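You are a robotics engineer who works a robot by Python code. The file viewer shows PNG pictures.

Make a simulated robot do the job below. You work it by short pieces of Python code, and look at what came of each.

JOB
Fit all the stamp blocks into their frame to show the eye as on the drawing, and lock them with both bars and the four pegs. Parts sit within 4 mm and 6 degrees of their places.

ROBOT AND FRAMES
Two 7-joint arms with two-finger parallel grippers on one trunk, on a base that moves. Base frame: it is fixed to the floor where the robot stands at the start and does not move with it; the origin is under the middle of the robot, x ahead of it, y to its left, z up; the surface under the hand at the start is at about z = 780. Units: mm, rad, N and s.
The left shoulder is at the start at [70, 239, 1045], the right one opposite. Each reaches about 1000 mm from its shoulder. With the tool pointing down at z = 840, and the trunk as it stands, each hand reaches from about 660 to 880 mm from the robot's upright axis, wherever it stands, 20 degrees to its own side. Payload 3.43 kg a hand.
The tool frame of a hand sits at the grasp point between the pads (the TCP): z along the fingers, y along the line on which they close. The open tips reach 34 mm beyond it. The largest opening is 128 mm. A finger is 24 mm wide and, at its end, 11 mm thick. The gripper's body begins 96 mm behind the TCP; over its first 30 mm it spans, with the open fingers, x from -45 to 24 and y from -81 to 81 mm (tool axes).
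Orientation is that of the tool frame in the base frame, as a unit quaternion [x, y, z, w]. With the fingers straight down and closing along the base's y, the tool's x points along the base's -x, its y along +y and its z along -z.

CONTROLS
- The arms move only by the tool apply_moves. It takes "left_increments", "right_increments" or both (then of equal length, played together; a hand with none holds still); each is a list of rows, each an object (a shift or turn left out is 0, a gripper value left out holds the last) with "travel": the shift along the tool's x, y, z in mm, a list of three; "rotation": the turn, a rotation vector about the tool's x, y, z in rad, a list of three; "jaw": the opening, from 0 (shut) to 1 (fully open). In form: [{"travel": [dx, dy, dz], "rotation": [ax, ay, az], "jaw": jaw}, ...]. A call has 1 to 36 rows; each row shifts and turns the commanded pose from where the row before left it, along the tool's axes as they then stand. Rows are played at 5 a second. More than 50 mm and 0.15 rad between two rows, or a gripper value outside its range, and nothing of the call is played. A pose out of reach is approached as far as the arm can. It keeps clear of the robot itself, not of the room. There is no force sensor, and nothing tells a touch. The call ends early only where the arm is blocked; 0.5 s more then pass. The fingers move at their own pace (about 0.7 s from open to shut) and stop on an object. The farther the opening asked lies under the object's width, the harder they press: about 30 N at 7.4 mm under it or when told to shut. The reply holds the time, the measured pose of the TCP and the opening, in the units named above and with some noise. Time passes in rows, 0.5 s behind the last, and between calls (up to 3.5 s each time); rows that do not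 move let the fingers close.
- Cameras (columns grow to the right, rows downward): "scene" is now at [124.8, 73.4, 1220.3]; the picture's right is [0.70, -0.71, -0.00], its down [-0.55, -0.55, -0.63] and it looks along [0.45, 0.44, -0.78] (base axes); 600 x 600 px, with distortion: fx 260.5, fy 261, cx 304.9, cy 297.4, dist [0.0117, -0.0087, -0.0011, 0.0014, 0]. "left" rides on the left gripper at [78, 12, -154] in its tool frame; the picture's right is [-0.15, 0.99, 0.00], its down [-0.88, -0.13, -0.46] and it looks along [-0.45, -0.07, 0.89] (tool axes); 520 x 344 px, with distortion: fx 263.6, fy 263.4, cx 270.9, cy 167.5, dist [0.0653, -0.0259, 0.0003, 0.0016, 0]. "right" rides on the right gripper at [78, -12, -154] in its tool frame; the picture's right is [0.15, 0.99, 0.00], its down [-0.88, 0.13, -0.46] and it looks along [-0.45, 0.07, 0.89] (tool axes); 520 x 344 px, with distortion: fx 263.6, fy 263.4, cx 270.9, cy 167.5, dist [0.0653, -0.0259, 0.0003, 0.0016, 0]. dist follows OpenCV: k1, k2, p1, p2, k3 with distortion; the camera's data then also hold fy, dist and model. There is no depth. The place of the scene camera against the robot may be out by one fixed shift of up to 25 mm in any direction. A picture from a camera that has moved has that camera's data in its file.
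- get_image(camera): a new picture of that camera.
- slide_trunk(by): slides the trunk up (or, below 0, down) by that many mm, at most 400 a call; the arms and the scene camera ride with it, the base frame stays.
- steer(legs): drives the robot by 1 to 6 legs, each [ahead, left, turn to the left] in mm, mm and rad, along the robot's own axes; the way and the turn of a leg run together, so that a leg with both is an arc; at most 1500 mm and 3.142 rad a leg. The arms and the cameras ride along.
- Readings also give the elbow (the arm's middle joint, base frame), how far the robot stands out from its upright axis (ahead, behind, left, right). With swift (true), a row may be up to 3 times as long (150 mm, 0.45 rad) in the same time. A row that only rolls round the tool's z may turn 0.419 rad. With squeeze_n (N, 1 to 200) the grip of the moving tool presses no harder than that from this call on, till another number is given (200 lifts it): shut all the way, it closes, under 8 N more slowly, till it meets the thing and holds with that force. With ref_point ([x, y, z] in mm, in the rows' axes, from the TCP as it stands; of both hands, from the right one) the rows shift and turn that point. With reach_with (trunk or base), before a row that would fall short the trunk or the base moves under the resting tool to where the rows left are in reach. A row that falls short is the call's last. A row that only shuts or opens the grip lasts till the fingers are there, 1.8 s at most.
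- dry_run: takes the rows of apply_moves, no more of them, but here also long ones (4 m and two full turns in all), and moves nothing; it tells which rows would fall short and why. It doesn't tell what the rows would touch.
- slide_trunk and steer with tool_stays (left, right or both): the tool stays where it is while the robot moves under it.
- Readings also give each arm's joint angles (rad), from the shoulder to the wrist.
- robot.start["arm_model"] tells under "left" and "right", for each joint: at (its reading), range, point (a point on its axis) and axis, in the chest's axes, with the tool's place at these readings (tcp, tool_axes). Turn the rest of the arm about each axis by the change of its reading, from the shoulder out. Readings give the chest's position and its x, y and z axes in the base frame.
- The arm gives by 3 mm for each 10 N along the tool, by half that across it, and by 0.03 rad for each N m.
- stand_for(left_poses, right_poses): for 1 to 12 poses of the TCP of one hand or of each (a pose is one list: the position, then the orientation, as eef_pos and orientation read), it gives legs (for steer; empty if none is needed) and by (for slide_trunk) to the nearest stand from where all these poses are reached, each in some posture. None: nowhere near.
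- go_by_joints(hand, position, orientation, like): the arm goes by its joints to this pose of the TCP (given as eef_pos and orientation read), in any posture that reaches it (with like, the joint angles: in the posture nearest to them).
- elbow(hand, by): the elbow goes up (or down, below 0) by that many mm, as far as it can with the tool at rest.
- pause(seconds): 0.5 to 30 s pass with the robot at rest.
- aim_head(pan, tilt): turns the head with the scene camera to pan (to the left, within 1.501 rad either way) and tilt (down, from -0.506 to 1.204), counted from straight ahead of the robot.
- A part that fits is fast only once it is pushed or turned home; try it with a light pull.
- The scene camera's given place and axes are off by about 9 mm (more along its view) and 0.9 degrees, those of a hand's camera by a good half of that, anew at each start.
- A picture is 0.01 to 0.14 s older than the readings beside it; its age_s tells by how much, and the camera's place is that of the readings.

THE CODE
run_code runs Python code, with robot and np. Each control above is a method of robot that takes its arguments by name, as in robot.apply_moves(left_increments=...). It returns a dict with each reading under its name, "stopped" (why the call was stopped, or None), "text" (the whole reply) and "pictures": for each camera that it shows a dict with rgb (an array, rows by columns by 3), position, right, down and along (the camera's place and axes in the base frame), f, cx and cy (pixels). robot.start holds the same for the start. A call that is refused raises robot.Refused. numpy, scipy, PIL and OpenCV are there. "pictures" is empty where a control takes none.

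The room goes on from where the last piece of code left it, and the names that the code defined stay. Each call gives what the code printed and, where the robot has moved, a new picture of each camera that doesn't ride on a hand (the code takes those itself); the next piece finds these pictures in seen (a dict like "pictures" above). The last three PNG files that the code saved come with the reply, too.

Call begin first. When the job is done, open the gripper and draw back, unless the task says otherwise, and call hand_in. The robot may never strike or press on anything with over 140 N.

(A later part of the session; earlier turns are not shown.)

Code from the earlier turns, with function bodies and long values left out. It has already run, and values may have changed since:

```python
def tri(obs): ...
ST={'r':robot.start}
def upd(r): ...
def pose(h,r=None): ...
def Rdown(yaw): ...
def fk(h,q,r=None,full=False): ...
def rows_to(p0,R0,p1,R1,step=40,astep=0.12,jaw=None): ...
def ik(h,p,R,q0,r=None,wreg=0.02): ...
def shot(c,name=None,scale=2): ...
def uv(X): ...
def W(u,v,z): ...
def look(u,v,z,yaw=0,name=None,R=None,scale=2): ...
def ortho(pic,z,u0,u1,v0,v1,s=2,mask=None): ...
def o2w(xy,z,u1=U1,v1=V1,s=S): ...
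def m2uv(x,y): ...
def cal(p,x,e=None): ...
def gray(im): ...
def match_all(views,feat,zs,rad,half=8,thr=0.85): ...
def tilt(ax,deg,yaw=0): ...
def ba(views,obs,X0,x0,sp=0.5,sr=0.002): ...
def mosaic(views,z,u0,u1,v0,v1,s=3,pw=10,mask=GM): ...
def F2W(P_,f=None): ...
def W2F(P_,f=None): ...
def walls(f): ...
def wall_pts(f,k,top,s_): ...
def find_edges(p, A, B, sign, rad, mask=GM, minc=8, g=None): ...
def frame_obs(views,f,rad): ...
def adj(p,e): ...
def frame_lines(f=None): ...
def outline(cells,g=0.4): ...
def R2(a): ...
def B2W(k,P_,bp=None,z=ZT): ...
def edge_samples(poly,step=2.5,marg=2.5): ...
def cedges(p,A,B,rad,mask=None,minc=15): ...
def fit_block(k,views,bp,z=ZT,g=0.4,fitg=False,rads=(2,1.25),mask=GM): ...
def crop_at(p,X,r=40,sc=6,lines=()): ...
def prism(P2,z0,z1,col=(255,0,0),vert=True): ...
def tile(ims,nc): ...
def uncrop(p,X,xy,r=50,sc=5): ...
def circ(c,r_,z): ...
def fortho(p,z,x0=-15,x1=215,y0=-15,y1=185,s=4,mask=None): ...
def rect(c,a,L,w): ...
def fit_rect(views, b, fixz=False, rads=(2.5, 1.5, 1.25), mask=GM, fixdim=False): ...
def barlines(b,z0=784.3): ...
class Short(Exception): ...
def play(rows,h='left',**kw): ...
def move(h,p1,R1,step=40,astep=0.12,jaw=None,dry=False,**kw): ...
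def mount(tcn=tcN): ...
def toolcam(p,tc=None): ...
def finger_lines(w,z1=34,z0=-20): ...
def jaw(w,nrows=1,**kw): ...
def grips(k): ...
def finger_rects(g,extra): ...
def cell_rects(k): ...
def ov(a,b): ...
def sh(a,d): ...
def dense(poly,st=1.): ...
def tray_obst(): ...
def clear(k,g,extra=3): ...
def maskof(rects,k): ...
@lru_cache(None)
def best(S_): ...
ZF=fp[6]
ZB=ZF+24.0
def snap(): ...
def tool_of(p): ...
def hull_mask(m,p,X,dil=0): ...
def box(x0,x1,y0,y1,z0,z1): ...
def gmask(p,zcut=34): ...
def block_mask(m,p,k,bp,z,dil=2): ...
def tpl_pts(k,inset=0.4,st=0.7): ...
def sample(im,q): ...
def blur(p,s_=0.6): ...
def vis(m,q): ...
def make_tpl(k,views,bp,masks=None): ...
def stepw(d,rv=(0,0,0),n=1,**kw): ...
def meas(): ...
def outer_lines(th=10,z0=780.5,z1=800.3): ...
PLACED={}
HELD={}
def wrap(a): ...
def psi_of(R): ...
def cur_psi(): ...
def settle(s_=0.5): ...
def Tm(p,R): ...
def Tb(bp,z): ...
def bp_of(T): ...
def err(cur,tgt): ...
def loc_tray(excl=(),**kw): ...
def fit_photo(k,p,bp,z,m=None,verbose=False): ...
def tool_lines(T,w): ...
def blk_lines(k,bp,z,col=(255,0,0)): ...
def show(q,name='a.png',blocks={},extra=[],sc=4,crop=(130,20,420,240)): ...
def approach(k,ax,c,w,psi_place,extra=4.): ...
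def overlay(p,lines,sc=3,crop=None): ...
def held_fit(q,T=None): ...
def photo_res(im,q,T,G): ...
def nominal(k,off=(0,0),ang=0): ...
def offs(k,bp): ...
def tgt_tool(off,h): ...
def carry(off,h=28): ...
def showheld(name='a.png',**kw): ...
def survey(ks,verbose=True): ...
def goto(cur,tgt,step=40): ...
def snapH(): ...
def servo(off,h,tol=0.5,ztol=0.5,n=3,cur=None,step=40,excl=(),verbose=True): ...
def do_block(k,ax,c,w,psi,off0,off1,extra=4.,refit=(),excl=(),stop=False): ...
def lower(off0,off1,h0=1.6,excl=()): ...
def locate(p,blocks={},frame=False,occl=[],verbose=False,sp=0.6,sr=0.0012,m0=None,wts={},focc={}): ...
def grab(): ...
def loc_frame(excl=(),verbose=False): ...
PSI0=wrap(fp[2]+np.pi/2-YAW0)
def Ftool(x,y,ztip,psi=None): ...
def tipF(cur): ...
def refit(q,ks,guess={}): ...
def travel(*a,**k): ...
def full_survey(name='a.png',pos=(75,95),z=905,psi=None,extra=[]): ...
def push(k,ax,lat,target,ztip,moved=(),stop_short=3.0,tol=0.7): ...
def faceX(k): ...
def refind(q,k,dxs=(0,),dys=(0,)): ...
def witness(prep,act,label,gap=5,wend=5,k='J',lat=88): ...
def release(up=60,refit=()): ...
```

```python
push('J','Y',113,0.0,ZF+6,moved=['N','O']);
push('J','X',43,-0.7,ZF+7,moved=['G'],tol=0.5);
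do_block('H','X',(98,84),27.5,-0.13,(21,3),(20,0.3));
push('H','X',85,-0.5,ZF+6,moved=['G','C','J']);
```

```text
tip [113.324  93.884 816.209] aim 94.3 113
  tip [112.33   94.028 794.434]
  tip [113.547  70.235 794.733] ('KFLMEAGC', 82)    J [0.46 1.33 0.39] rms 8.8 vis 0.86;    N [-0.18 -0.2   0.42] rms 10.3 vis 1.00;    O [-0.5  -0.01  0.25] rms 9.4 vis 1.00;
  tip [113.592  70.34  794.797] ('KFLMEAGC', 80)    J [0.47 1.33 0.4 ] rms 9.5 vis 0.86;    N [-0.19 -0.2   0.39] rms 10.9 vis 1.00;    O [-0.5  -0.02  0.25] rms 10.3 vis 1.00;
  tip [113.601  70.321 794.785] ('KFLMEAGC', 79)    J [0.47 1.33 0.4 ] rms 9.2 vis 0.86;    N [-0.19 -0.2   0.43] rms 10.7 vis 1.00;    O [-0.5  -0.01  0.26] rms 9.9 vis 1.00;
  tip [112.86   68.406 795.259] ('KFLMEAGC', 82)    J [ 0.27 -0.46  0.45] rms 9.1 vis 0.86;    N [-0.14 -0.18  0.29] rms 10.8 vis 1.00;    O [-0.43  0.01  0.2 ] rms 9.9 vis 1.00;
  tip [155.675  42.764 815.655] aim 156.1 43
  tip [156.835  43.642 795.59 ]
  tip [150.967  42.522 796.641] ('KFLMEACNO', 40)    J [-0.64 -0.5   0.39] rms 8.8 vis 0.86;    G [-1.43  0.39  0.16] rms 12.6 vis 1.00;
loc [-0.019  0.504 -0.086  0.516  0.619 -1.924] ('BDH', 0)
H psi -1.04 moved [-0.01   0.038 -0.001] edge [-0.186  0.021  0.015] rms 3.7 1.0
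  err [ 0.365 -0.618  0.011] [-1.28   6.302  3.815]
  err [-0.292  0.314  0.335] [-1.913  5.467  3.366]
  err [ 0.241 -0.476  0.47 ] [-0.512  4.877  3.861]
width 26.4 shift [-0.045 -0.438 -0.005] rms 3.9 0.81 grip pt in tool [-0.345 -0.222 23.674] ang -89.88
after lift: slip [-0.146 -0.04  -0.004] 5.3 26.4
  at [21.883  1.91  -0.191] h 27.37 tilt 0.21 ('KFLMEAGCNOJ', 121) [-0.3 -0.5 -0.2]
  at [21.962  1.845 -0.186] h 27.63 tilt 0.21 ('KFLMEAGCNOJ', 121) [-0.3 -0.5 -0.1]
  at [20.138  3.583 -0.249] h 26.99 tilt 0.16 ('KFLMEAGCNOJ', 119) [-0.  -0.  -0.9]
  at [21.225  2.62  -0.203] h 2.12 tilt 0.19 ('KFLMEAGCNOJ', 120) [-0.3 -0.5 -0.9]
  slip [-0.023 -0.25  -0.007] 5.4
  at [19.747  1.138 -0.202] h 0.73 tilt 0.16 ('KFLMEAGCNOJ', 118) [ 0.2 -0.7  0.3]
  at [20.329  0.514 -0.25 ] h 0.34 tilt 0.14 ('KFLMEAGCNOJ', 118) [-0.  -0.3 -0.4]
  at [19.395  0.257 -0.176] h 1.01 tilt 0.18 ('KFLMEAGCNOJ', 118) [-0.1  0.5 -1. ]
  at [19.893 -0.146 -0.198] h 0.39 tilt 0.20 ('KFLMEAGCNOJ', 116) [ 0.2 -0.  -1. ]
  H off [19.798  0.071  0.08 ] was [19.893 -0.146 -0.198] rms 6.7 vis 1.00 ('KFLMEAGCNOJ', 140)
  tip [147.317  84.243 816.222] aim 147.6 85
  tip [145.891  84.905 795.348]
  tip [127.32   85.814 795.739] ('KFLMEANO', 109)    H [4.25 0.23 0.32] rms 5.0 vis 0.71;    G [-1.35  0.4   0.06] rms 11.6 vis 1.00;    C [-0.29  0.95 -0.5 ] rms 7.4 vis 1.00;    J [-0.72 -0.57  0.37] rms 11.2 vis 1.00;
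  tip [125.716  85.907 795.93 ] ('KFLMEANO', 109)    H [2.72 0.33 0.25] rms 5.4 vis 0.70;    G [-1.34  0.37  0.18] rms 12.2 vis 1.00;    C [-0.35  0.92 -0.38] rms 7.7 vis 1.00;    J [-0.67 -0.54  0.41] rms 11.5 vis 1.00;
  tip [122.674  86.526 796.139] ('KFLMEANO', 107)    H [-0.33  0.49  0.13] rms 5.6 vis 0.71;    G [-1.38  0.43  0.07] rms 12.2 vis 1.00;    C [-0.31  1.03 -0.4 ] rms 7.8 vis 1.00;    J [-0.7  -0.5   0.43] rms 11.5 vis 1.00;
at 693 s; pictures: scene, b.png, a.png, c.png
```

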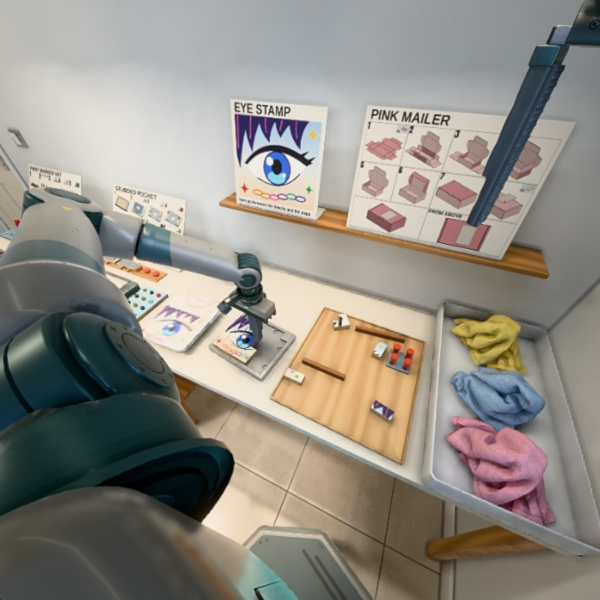

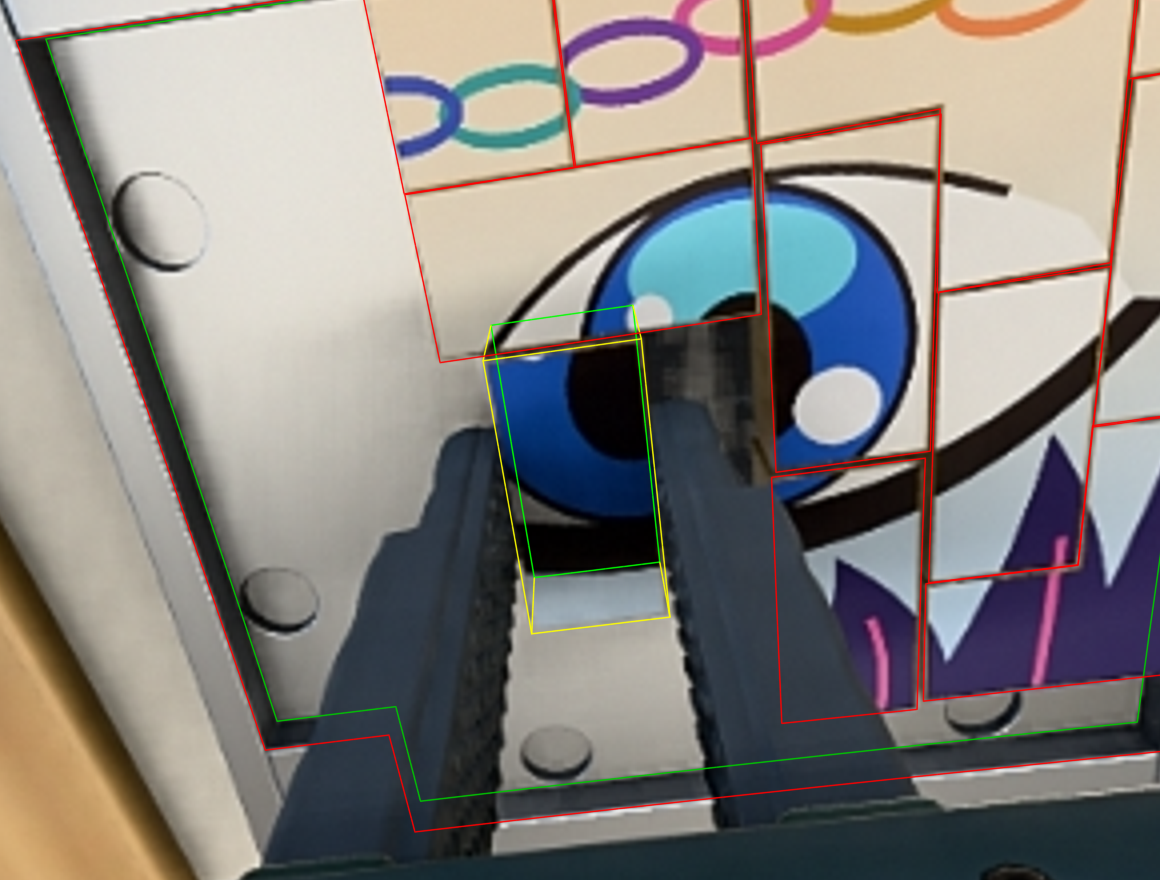

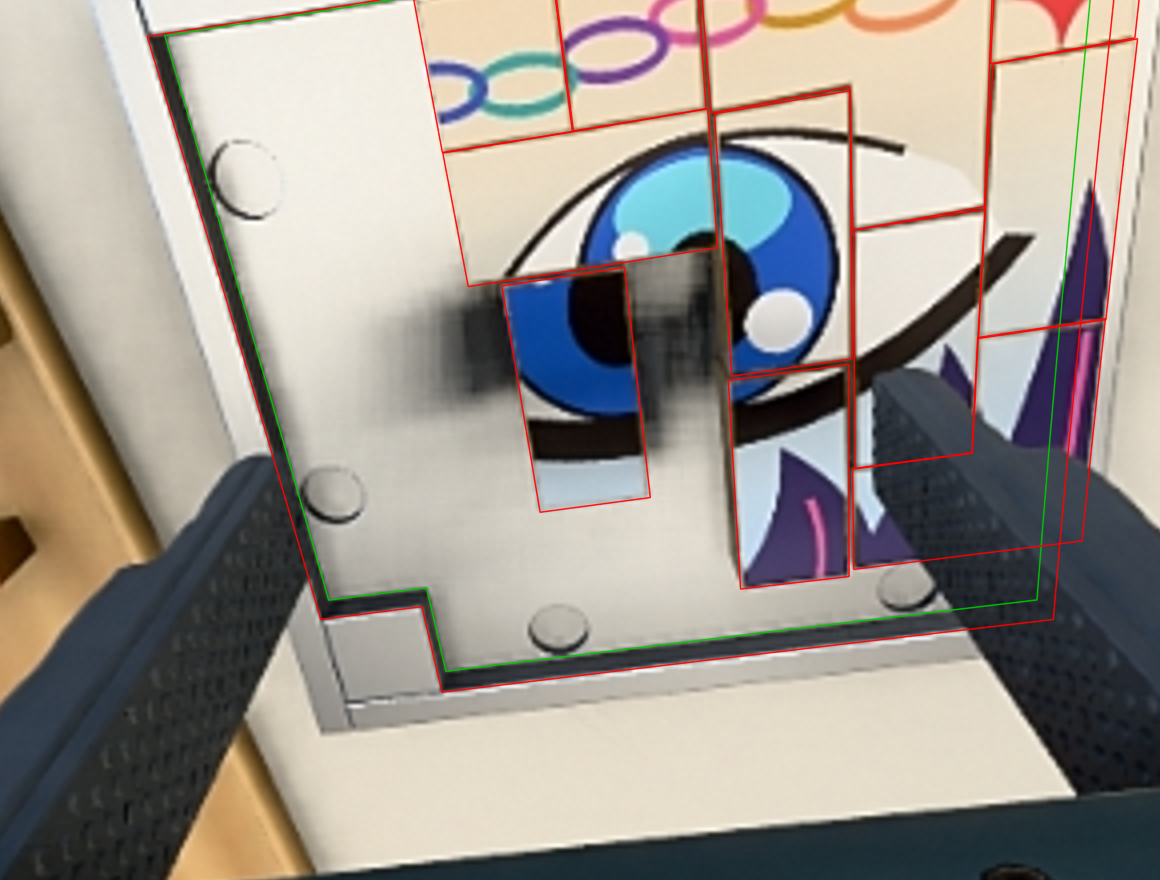

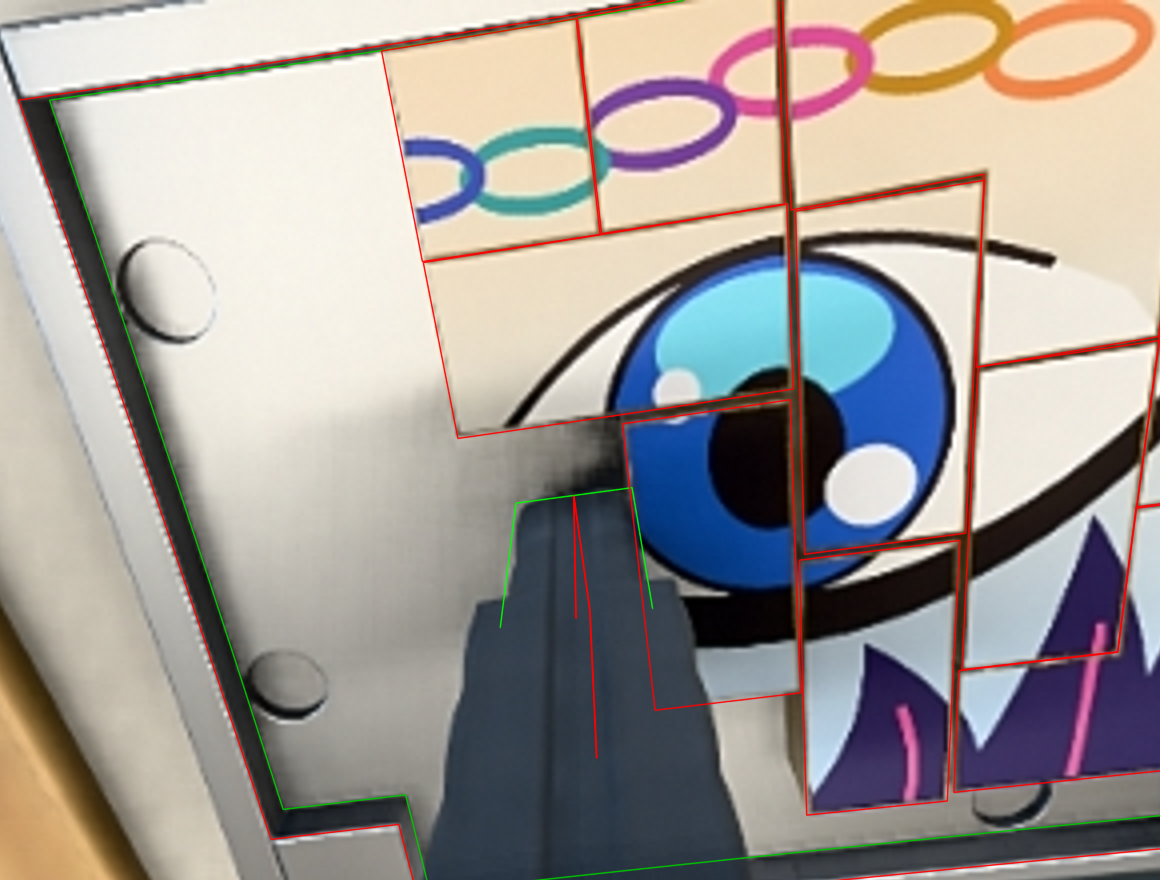

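```python
do_block('K','Y',(154,28),55.5,1.44,(2.8,2.5),(-0.2,0),refit=['O','J']);
```

```text
loc [ 0.368  0.494  0.858 -0.095 -0.464  0.735] ('BK', 0)
K psi -0.02 moved [ 0.083 -0.034  0.003] edge [-0.02   0.084  0.01 ] rms 6.7 1.0
  err [ 1.363 -0.854 -0.948] [ 2.114 -4.203 -0.392]
  err [-0.523  0.376  1.079] [ 0.235 -3.66  -0.278]
  err [-0.039 -0.492  0.384] [ 1.911 -2.768 -0.719]
width 54.5 shift [ 0.322  0.517 -0.002] rms 5.6 0.85 grip pt in tool [-0.349 -0.07  24.115] ang 0.16
after lift: slip [ 0.059 -0.046  0.009] 6.2 54.5
  at [0.911 3.177 0.246] h 30.09 tilt 0.18 ('MGNJH', 70) [-0.3  0.9  0.1]
  at [3.926 2.571 0.155] h 26.27 tilt 0.18 ('MGNOJH', 68) [0.1 0.5 0.7]
  at [3.014 2.384 0.21 ] h 26.11 tilt 0.20 ('MGNOJH', 70) [ 0.1  0.  -0.2]
  at [3.638 1.466 0.247] h 2.21 tilt 0.16 ('NOJH', 67) [ 0.6  0.1 -0.9]
  slip [0.059 0.05  0.002] 5.3
  at [-0.021  0.154  0.2  ] h -0.04 tilt 0.18 ('GNOJH', 69) [0.1 0.4 0.4]
  at [-0.736 -0.253  0.125] h 0.08 tilt 0.13 ('GNOJH', 69) [0.6 0.6 0.1]
  at [-0.104  0.578  0.224] h -0.21 tilt 0.15 ('GNOJH', 69) [0.7 0.4 0.3]
  at [-0.088 -0.366  0.221] h -0.23 tilt 0.18 ('GNOJH', 68) [-0.8  1.   0.2]
  K off [-0.339 -0.421  0.281] was [-0.088 -0.366  0.221] rms 5.8 vis 1.00 ('MEAGCNH', 41)
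  O off [-0.537  0.004  0.299] was [-0.433  0.012  0.2  ] rms 6.1 vis 1.00 ('MEAGCNH', 41)
  J off [-0.739 -0.527  0.391] was [-0.7   -0.496  0.434] rms 8.0 vis 1.00 ('MEAGCNH', 41)
at 724 s; pictures: scene, b.png, a.png
```

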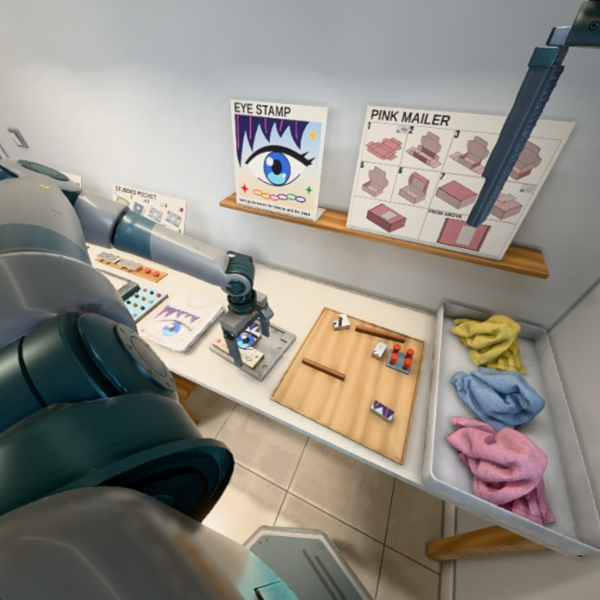

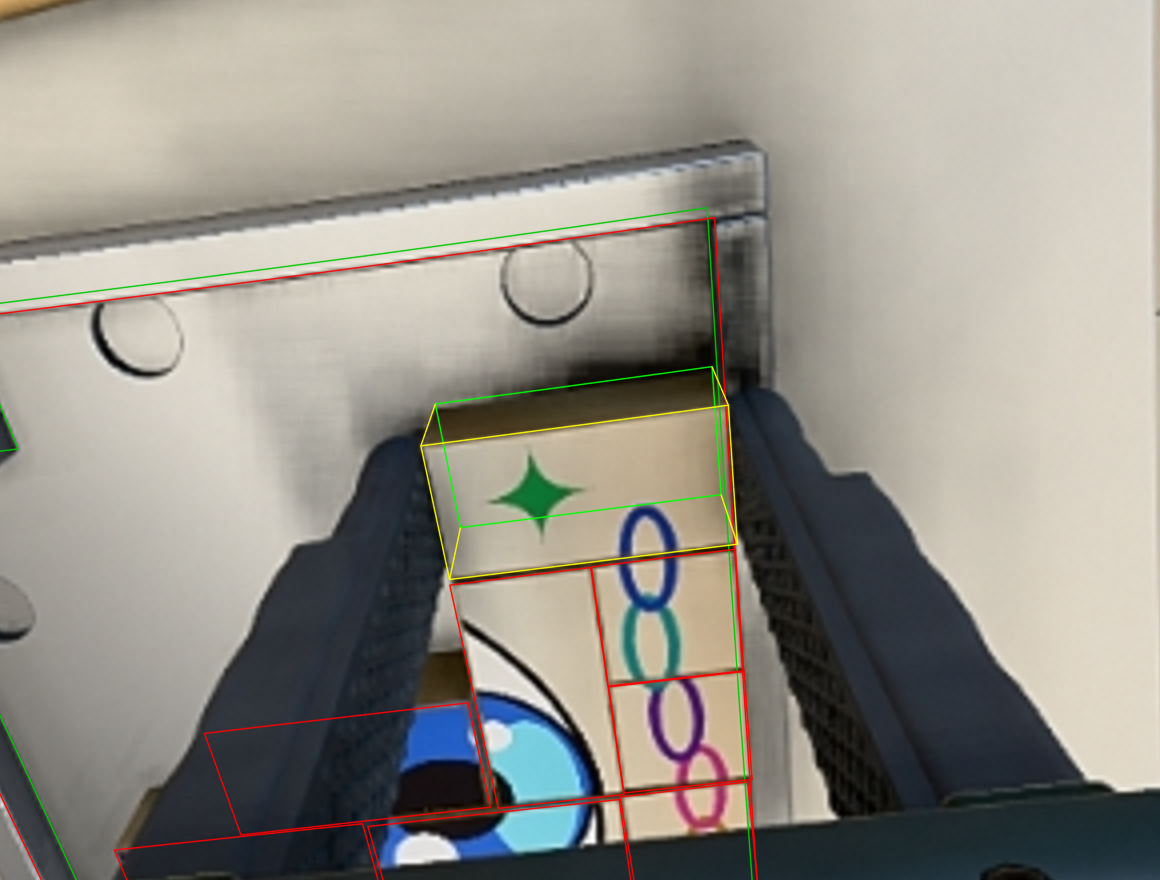

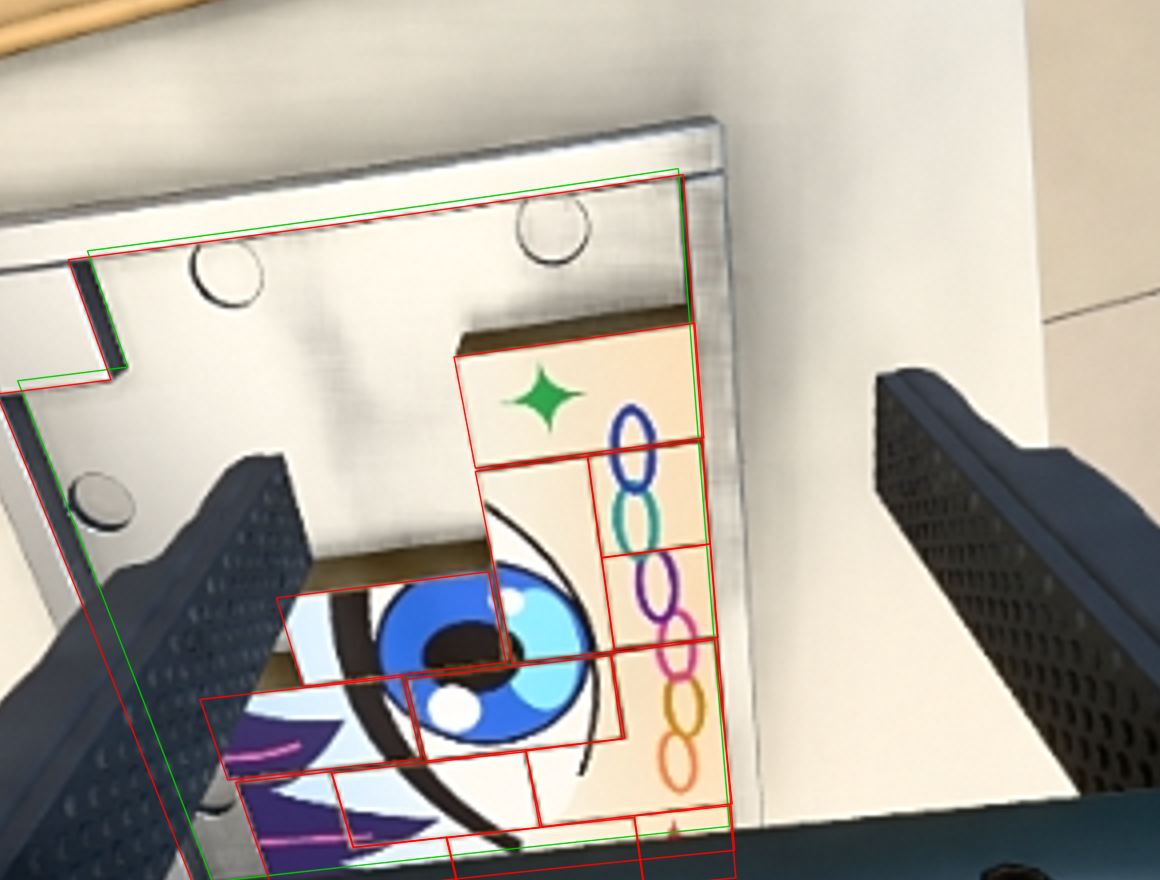

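```python
do_block('I','Y',(128,84),55.5,-1.70,(3,21),(0.1,20));
push('I','Y',131,-0.3,ZF+6,moved=['J','K','H']);
```

```text
loc [-0.006 -0.44   0.185 -0.162  0.603 -0.183] ('I', 0)
I psi 0.59 moved [0.063 0.053 0.001] edge [ 0.032 -0.004 -0.003] rms 12.0 1.0
  err [ 0.275  0.159 -0.482] [4.413 0.025 2.976]
width 54.8 shift [ 0.216 -0.08   0.003] rms 11.7 0.9 grip pt in tool [-0.405 -0.341 24.982] ang 179.71
after lift: slip [-0.016 -0.019 -0.   ] 12.7 54.8
  at [ 2.917 19.625  0.314] h 26.55 tilt 0.23 ('MEAGCNOJHK', 66) [-0.4  0.6 -0.7]
  at [ 3.206 21.053 -0.193] h 27.76 tilt 0.30 ('MEGCNOJHK', 67) [-0.4  0.2 -0.6]
  at [ 3.476 21.09  -0.216] h 26.64 tilt 0.26 ('MEGCNOJHK', 68) [ 0.2 -0.5  0.6]
  at [ 2.29  21.803 -0.115] h 0.90 tilt 0.16 ('MEGCNOJHK', 86) [-0.5 -0.1 -0.1]
  slip [-0.129  0.105  0.003] 12.2
  at [ 1.118 20.061 -0.151] h 0.65 tilt 0.23 ('MEAGCNOJHK', 89) [-0.2 -0.5 -1.2]
  at [ 0.265 19.848 -0.125] h 1.00 tilt 0.22 ('MEAGCNOJHK', 88) [-0.4  0.   0.4]
  at [ 0.134 20.08  -0.163] h -0.47 tilt 0.20 ('MEAGCNOJHK', 89) [-0.1 -0.6  0.1]
  I off [-0.272 19.943  0.133] was [ 0.134 20.08  -0.163] rms 11.5 vis 1.00 ('MEAGCNOJHK', 136)
  tip [130.502 149.274 816.804] aim 148.7 131
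  tip [131.657 147.765 795.62 ]
  tip [130.471 126.714 794.058] ('FEAGC', 129)    I [-0.35  1.74  0.96] rms 14.5 vis 0.92;    J [-0.65 -0.42  0.41] rms 13.0 vis 0.50;    K [-0.26 -0.35  0.22] rms 6.9 vis 0.35;    H [-0.38  0.59  0.24] rms 12.1 vis 1.00;
  tip [130.166 125.672 793.615] ('FEAGC', 132)    I [-0.42  0.68  1.28] rms 16.4 vis 0.92;    J [-0.58 -0.42  0.19] rms 15.2 vis 0.54;    K [-0.19 -0.31  0.32] rms 8.4 vis 0.37;    H [-0.26  0.57 -0.02] rms 13.9 vis 1.00;
  tip [130.643 125.118 793.199] ('FEAGC', 130)    I [-0.4   0.18  1.09] rms 13.8 vis 0.92;    J [-0.63 -0.39  0.18] rms 12.4 vis 0.56;    K [-0.25 -0.34  0.22] rms 7.2 vis 0.38;    H [-0.31  0.6   0.09] rms 11.6 vis 1.00;
at 769 s; pictures: scene, b.png, a.png, c.png
```

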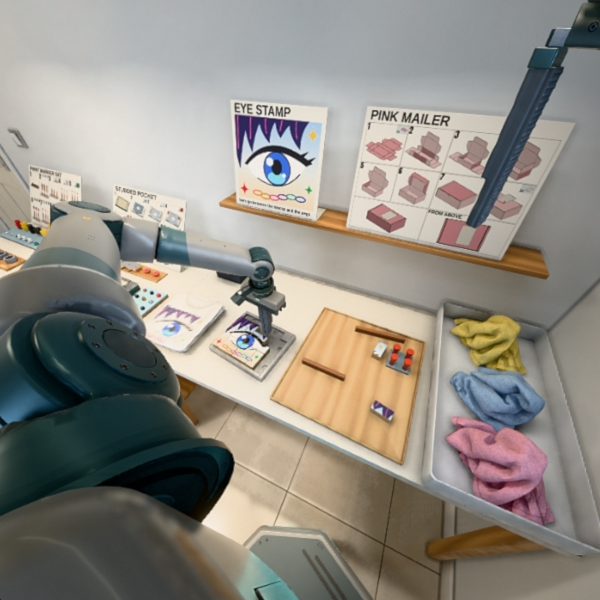

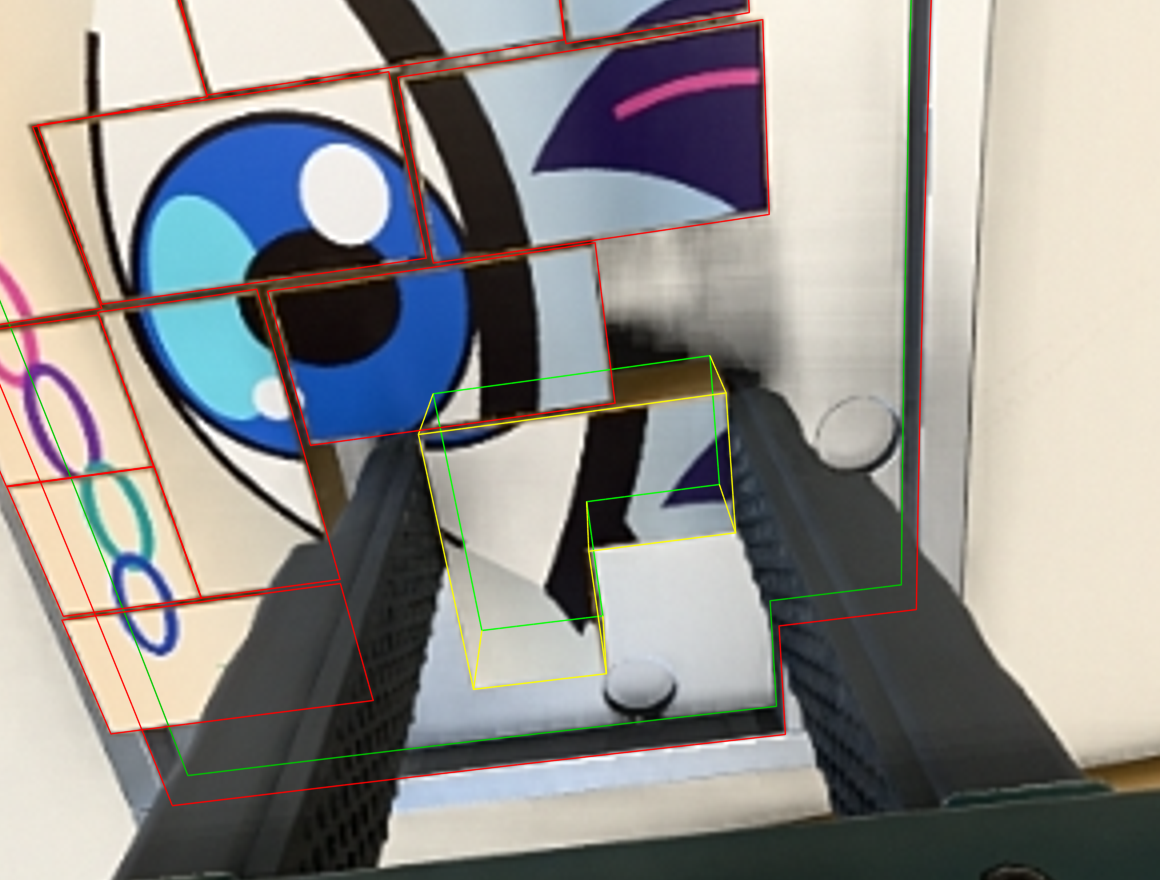

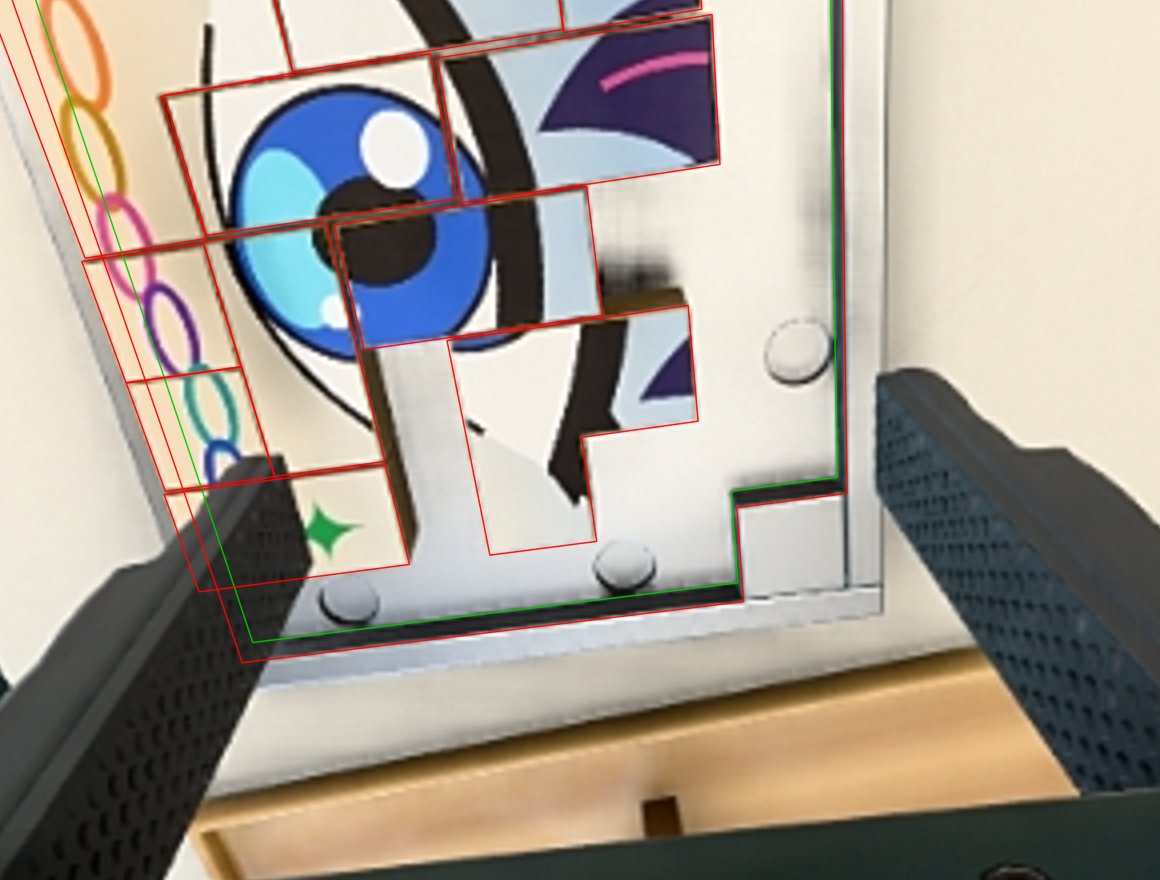

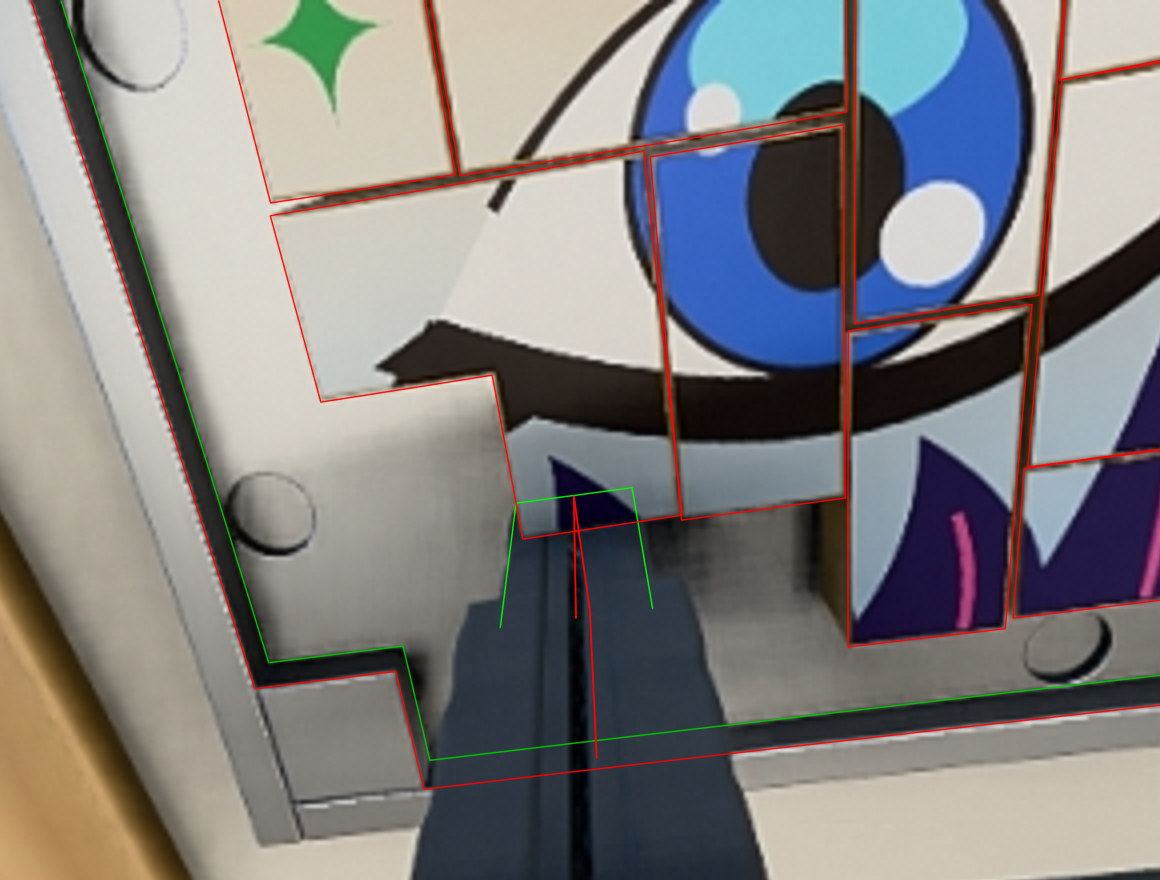

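```python
push('I','Y',156,-0.45,ZF+6,moved=['K'],tol=0.4);
do_block('B','X',(112,127.5),55.5,-0.13,(21,3.5),(20,0.6));
push('B','X',128,-0.5,ZF+17,moved=['C','H','I']);
```

```text
tip [156.191 101.714 815.584] aim 101.5 156
  tip [155.518 100.564 796.09 ]
  tip [157.027  96.754 794.293] ('FMEAGCOJH', 121)    I [-0.4  -0.27  0.27] rms 15.2 vis 0.87;    K [-0.22 -0.28  0.22] rms 9.3 vis 0.84;
loc [-0.112 -0.391  0.003 -0.273  0.334 -0.233] ('B', 0)
B psi -0.22 moved [0.042 0.027 0.004] edge [-0.096  0.181  0.001] rms 5.5 1.0
  err [-0.304 -0.511  0.198] [ 7.486  0.12  -4.   ]
  err [0.136 0.338 0.14 ] [-4.701 -0.843 -3.513]
width 54.4 shift [ 0.256 -0.481  0.015] rms 5.2 0.85 grip pt in tool [-0.352 -0.313 24.359] ang -90.6
after lift: slip [-0.179 -0.048 -0.003] 7.3 54.4
  at [20.433  4.597 -0.016] h 26.53 tilt 0.29 ('FEAGCJHKI', 88) [-0.1 -1.2  0.6]
  at [21.578  2.987  0.008] h 26.32 tilt 0.32 ('FEAGCJHKI', 93) [-0.7  0.1  0.1]
  at [21.656  2.956 -0.003] h 2.19 tilt 0.17 ('FEAGCJHKI', 120) [-0.   0.  -0.2]
  slip [-0.078 -0.198  0.005] 5.2
  at [20.585  0.778  0.015] h 0.32 tilt 0.24 ('FEAGCJHKI', 121) [ 0.5  0.1 -1. ]
  at [19.587  0.676  0.083] h -0.34 tilt 0.18 ('FEAGCJHKI', 121) [-0.3  0.3  0.8]
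  B off [19.79   0.365 -0.001] was [19.587  0.676  0.083] rms 6.4 vis 1.00 ('DFEAGCJHKI', 141)
  tip [174.262 128.255 815.979] aim 175.5 128
  tip [175.35  127.866 806.881]
  tip [154.945 126.159 805.041] ('EAGJK', 125)    B [ 4.25  0.12 -0.19] rms 5.4 vis 0.85;    C [-0.31  1.06 -0.48] rms 8.2 vis 1.00;    H [-0.29  0.59 -0.09] rms 11.4 vis 1.00;    I [-0.37 -0.28  0.26] rms 15.3 vis 1.00;
  tip [153.343 125.728 805.333] ('EAGJK', 126)    B [ 2.63 -0.04 -0.15] rms 4.7 vis 0.85;    C [-0.34  0.98 -0.41] rms 7.6 vis 1.00;    H [-0.35  0.54  0.08] rms 10.7 vis 1.00;    I [-0.39 -0.33  0.29] rms 13.9 vis 1.00;
  tip [151.025 126.051 805.759] ('FEAGJK', 128)    B [ 0.25  0.13 -0.1 ] rms 5.2 vis 0.85;    C [-0.4   1.   -0.37] rms 8.2 vis 1.00;    H [-0.37  0.56 -0.04] rms 11.7 vis 1.00;    I [-0.34 -0.32  0.33] rms 15.3 vis 1.00;
  tip [149.571 126.722 805.22 ] ('FEAGJK', 127)    B [-1.23  0.3  -0.03] rms 5.6 vis 0.86;    C [-0.91  1.03 -0.44] rms 8.5 vis 1.00;    H [-0.28  0.55  0.1 ] rms 12.0 vis 1.00;    I [-0.36 -0.31  0.27] rms 15.8 vis 1.00;
at 821 s; pictures: scene, b.png, a.png, c.png
```

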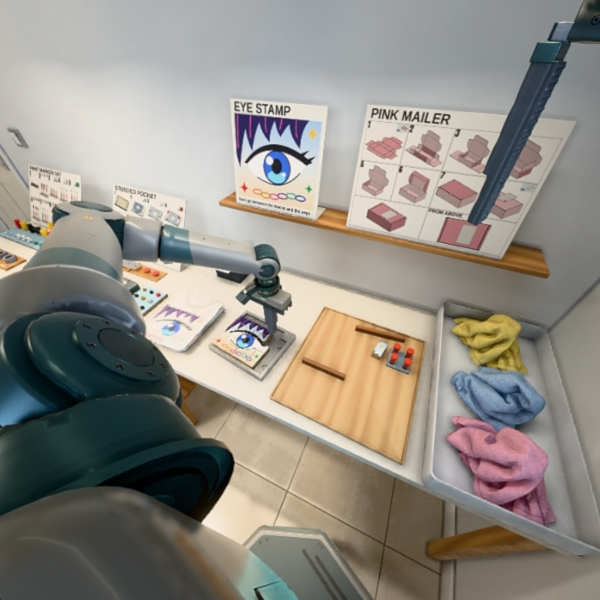

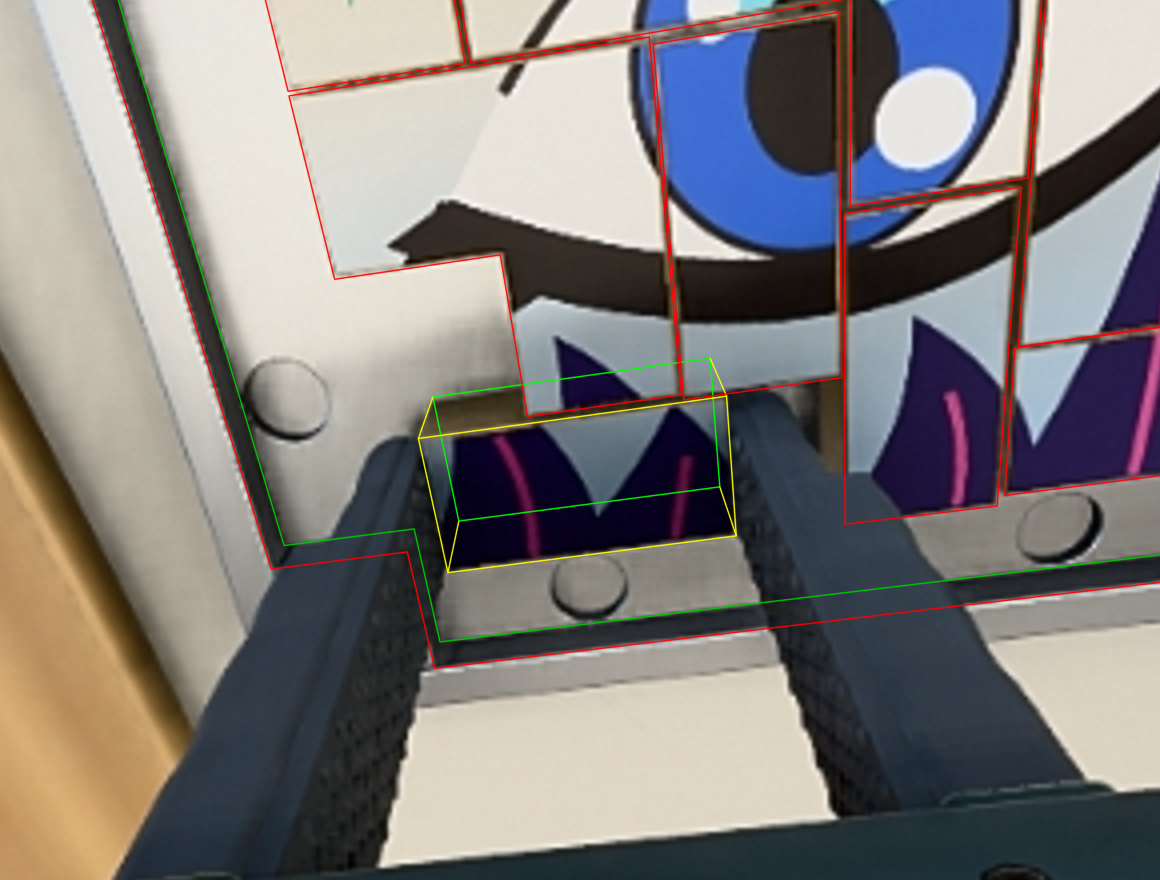

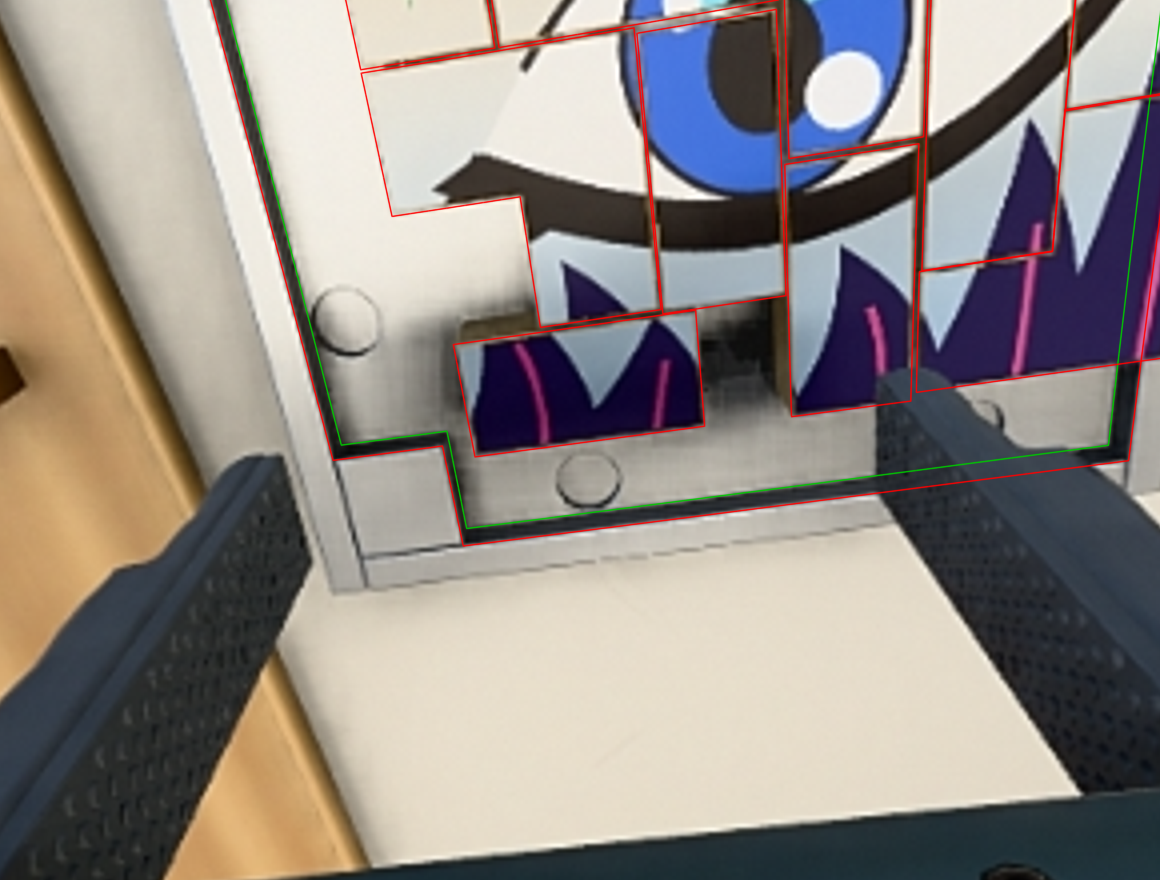

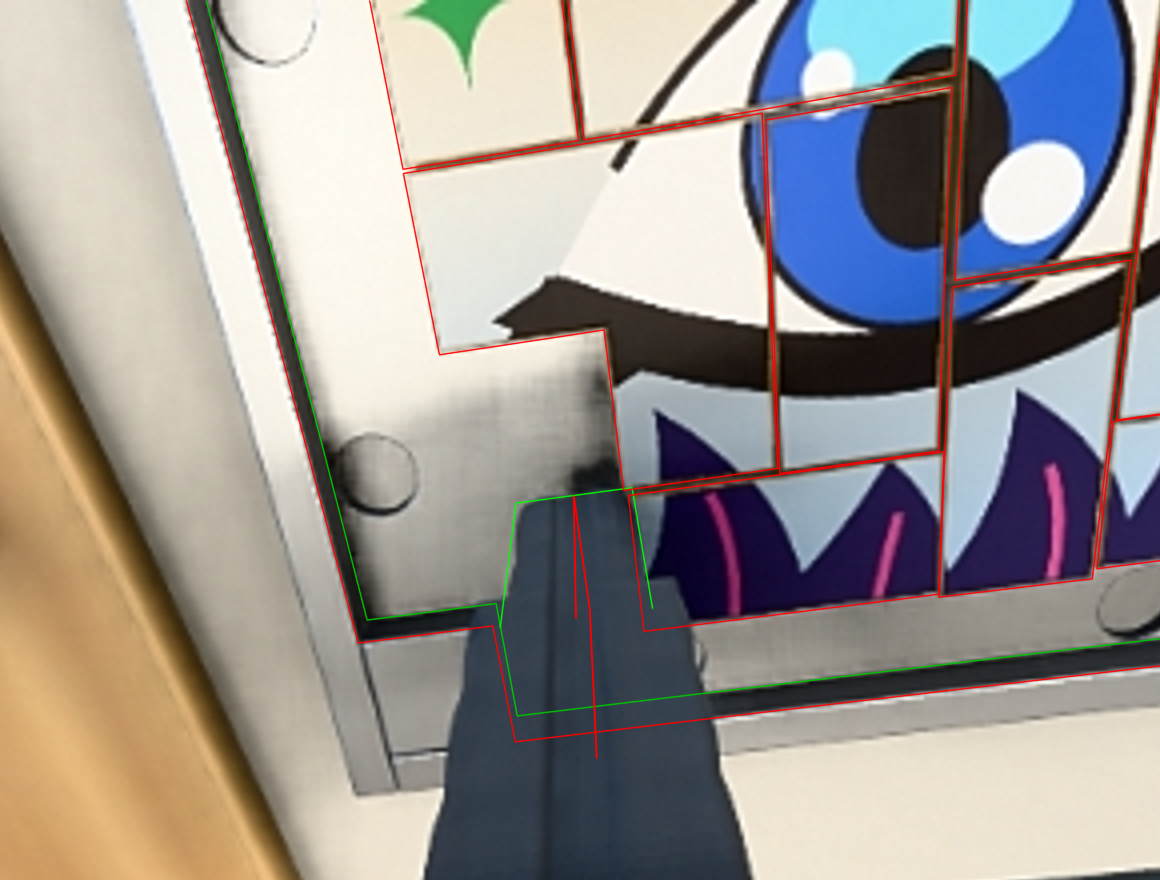

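```python
DEPTH=8.7
do_block('D','Y',(155.5,112),55.5,-1.70,(2.5,22),None,stop=True)
q,cur=servo((2.3,22),15.5,cur=HELD['cur'],tol=1.0,ztol=1.5,step=5)
q,cur=servo((-0.3,22),14,cur=cur,tol=0.5,ztol=1.0,step=1,n=4)
showheld()
```

```text
loc [-0.496  0.01  -0.12   0.125  0.751 -0.303] ('D', 0)
D psi -1.77 moved [0.044 0.005 0.003] edge [ 0.046  0.233 -0.002] rms 6.8 1.0
  err [ 0.556 -0.011 -0.026] [ 1.747 -1.394  1.927]
width 54.5 shift [-0.575 -0.639  0.012] rms 6.9 0.85 grip pt in tool [-0.595 -0.099 25.327] ang 179.3
after lift: slip [-0.068  0.052 -0.001] 7.4 54.5
  at [ 5.459 22.27  -0.221] h 27.20 tilt 0.46 ('MGCNOJHKIB', 28) [-1.2 -0.4  0.6]
  at [ 2.293 21.949 -0.243] h 26.58 tilt 0.04 ('MGCNOJHKIB', 35) [-0.  -1.1 -0.9]
  at [ 2.677 22.333 -0.153] h 14.97 tilt 0.06 ('MGCNOJHKIB', 46) [ 0.8 -0.2 -0.2]
  at [-0.576 22.279 -0.253] h 13.18 tilt 0.08 ('MGCNOJHKIB', 46) [-0.9 -0.1 -0.6]
at 843 s; pictures: scene, a.png
```

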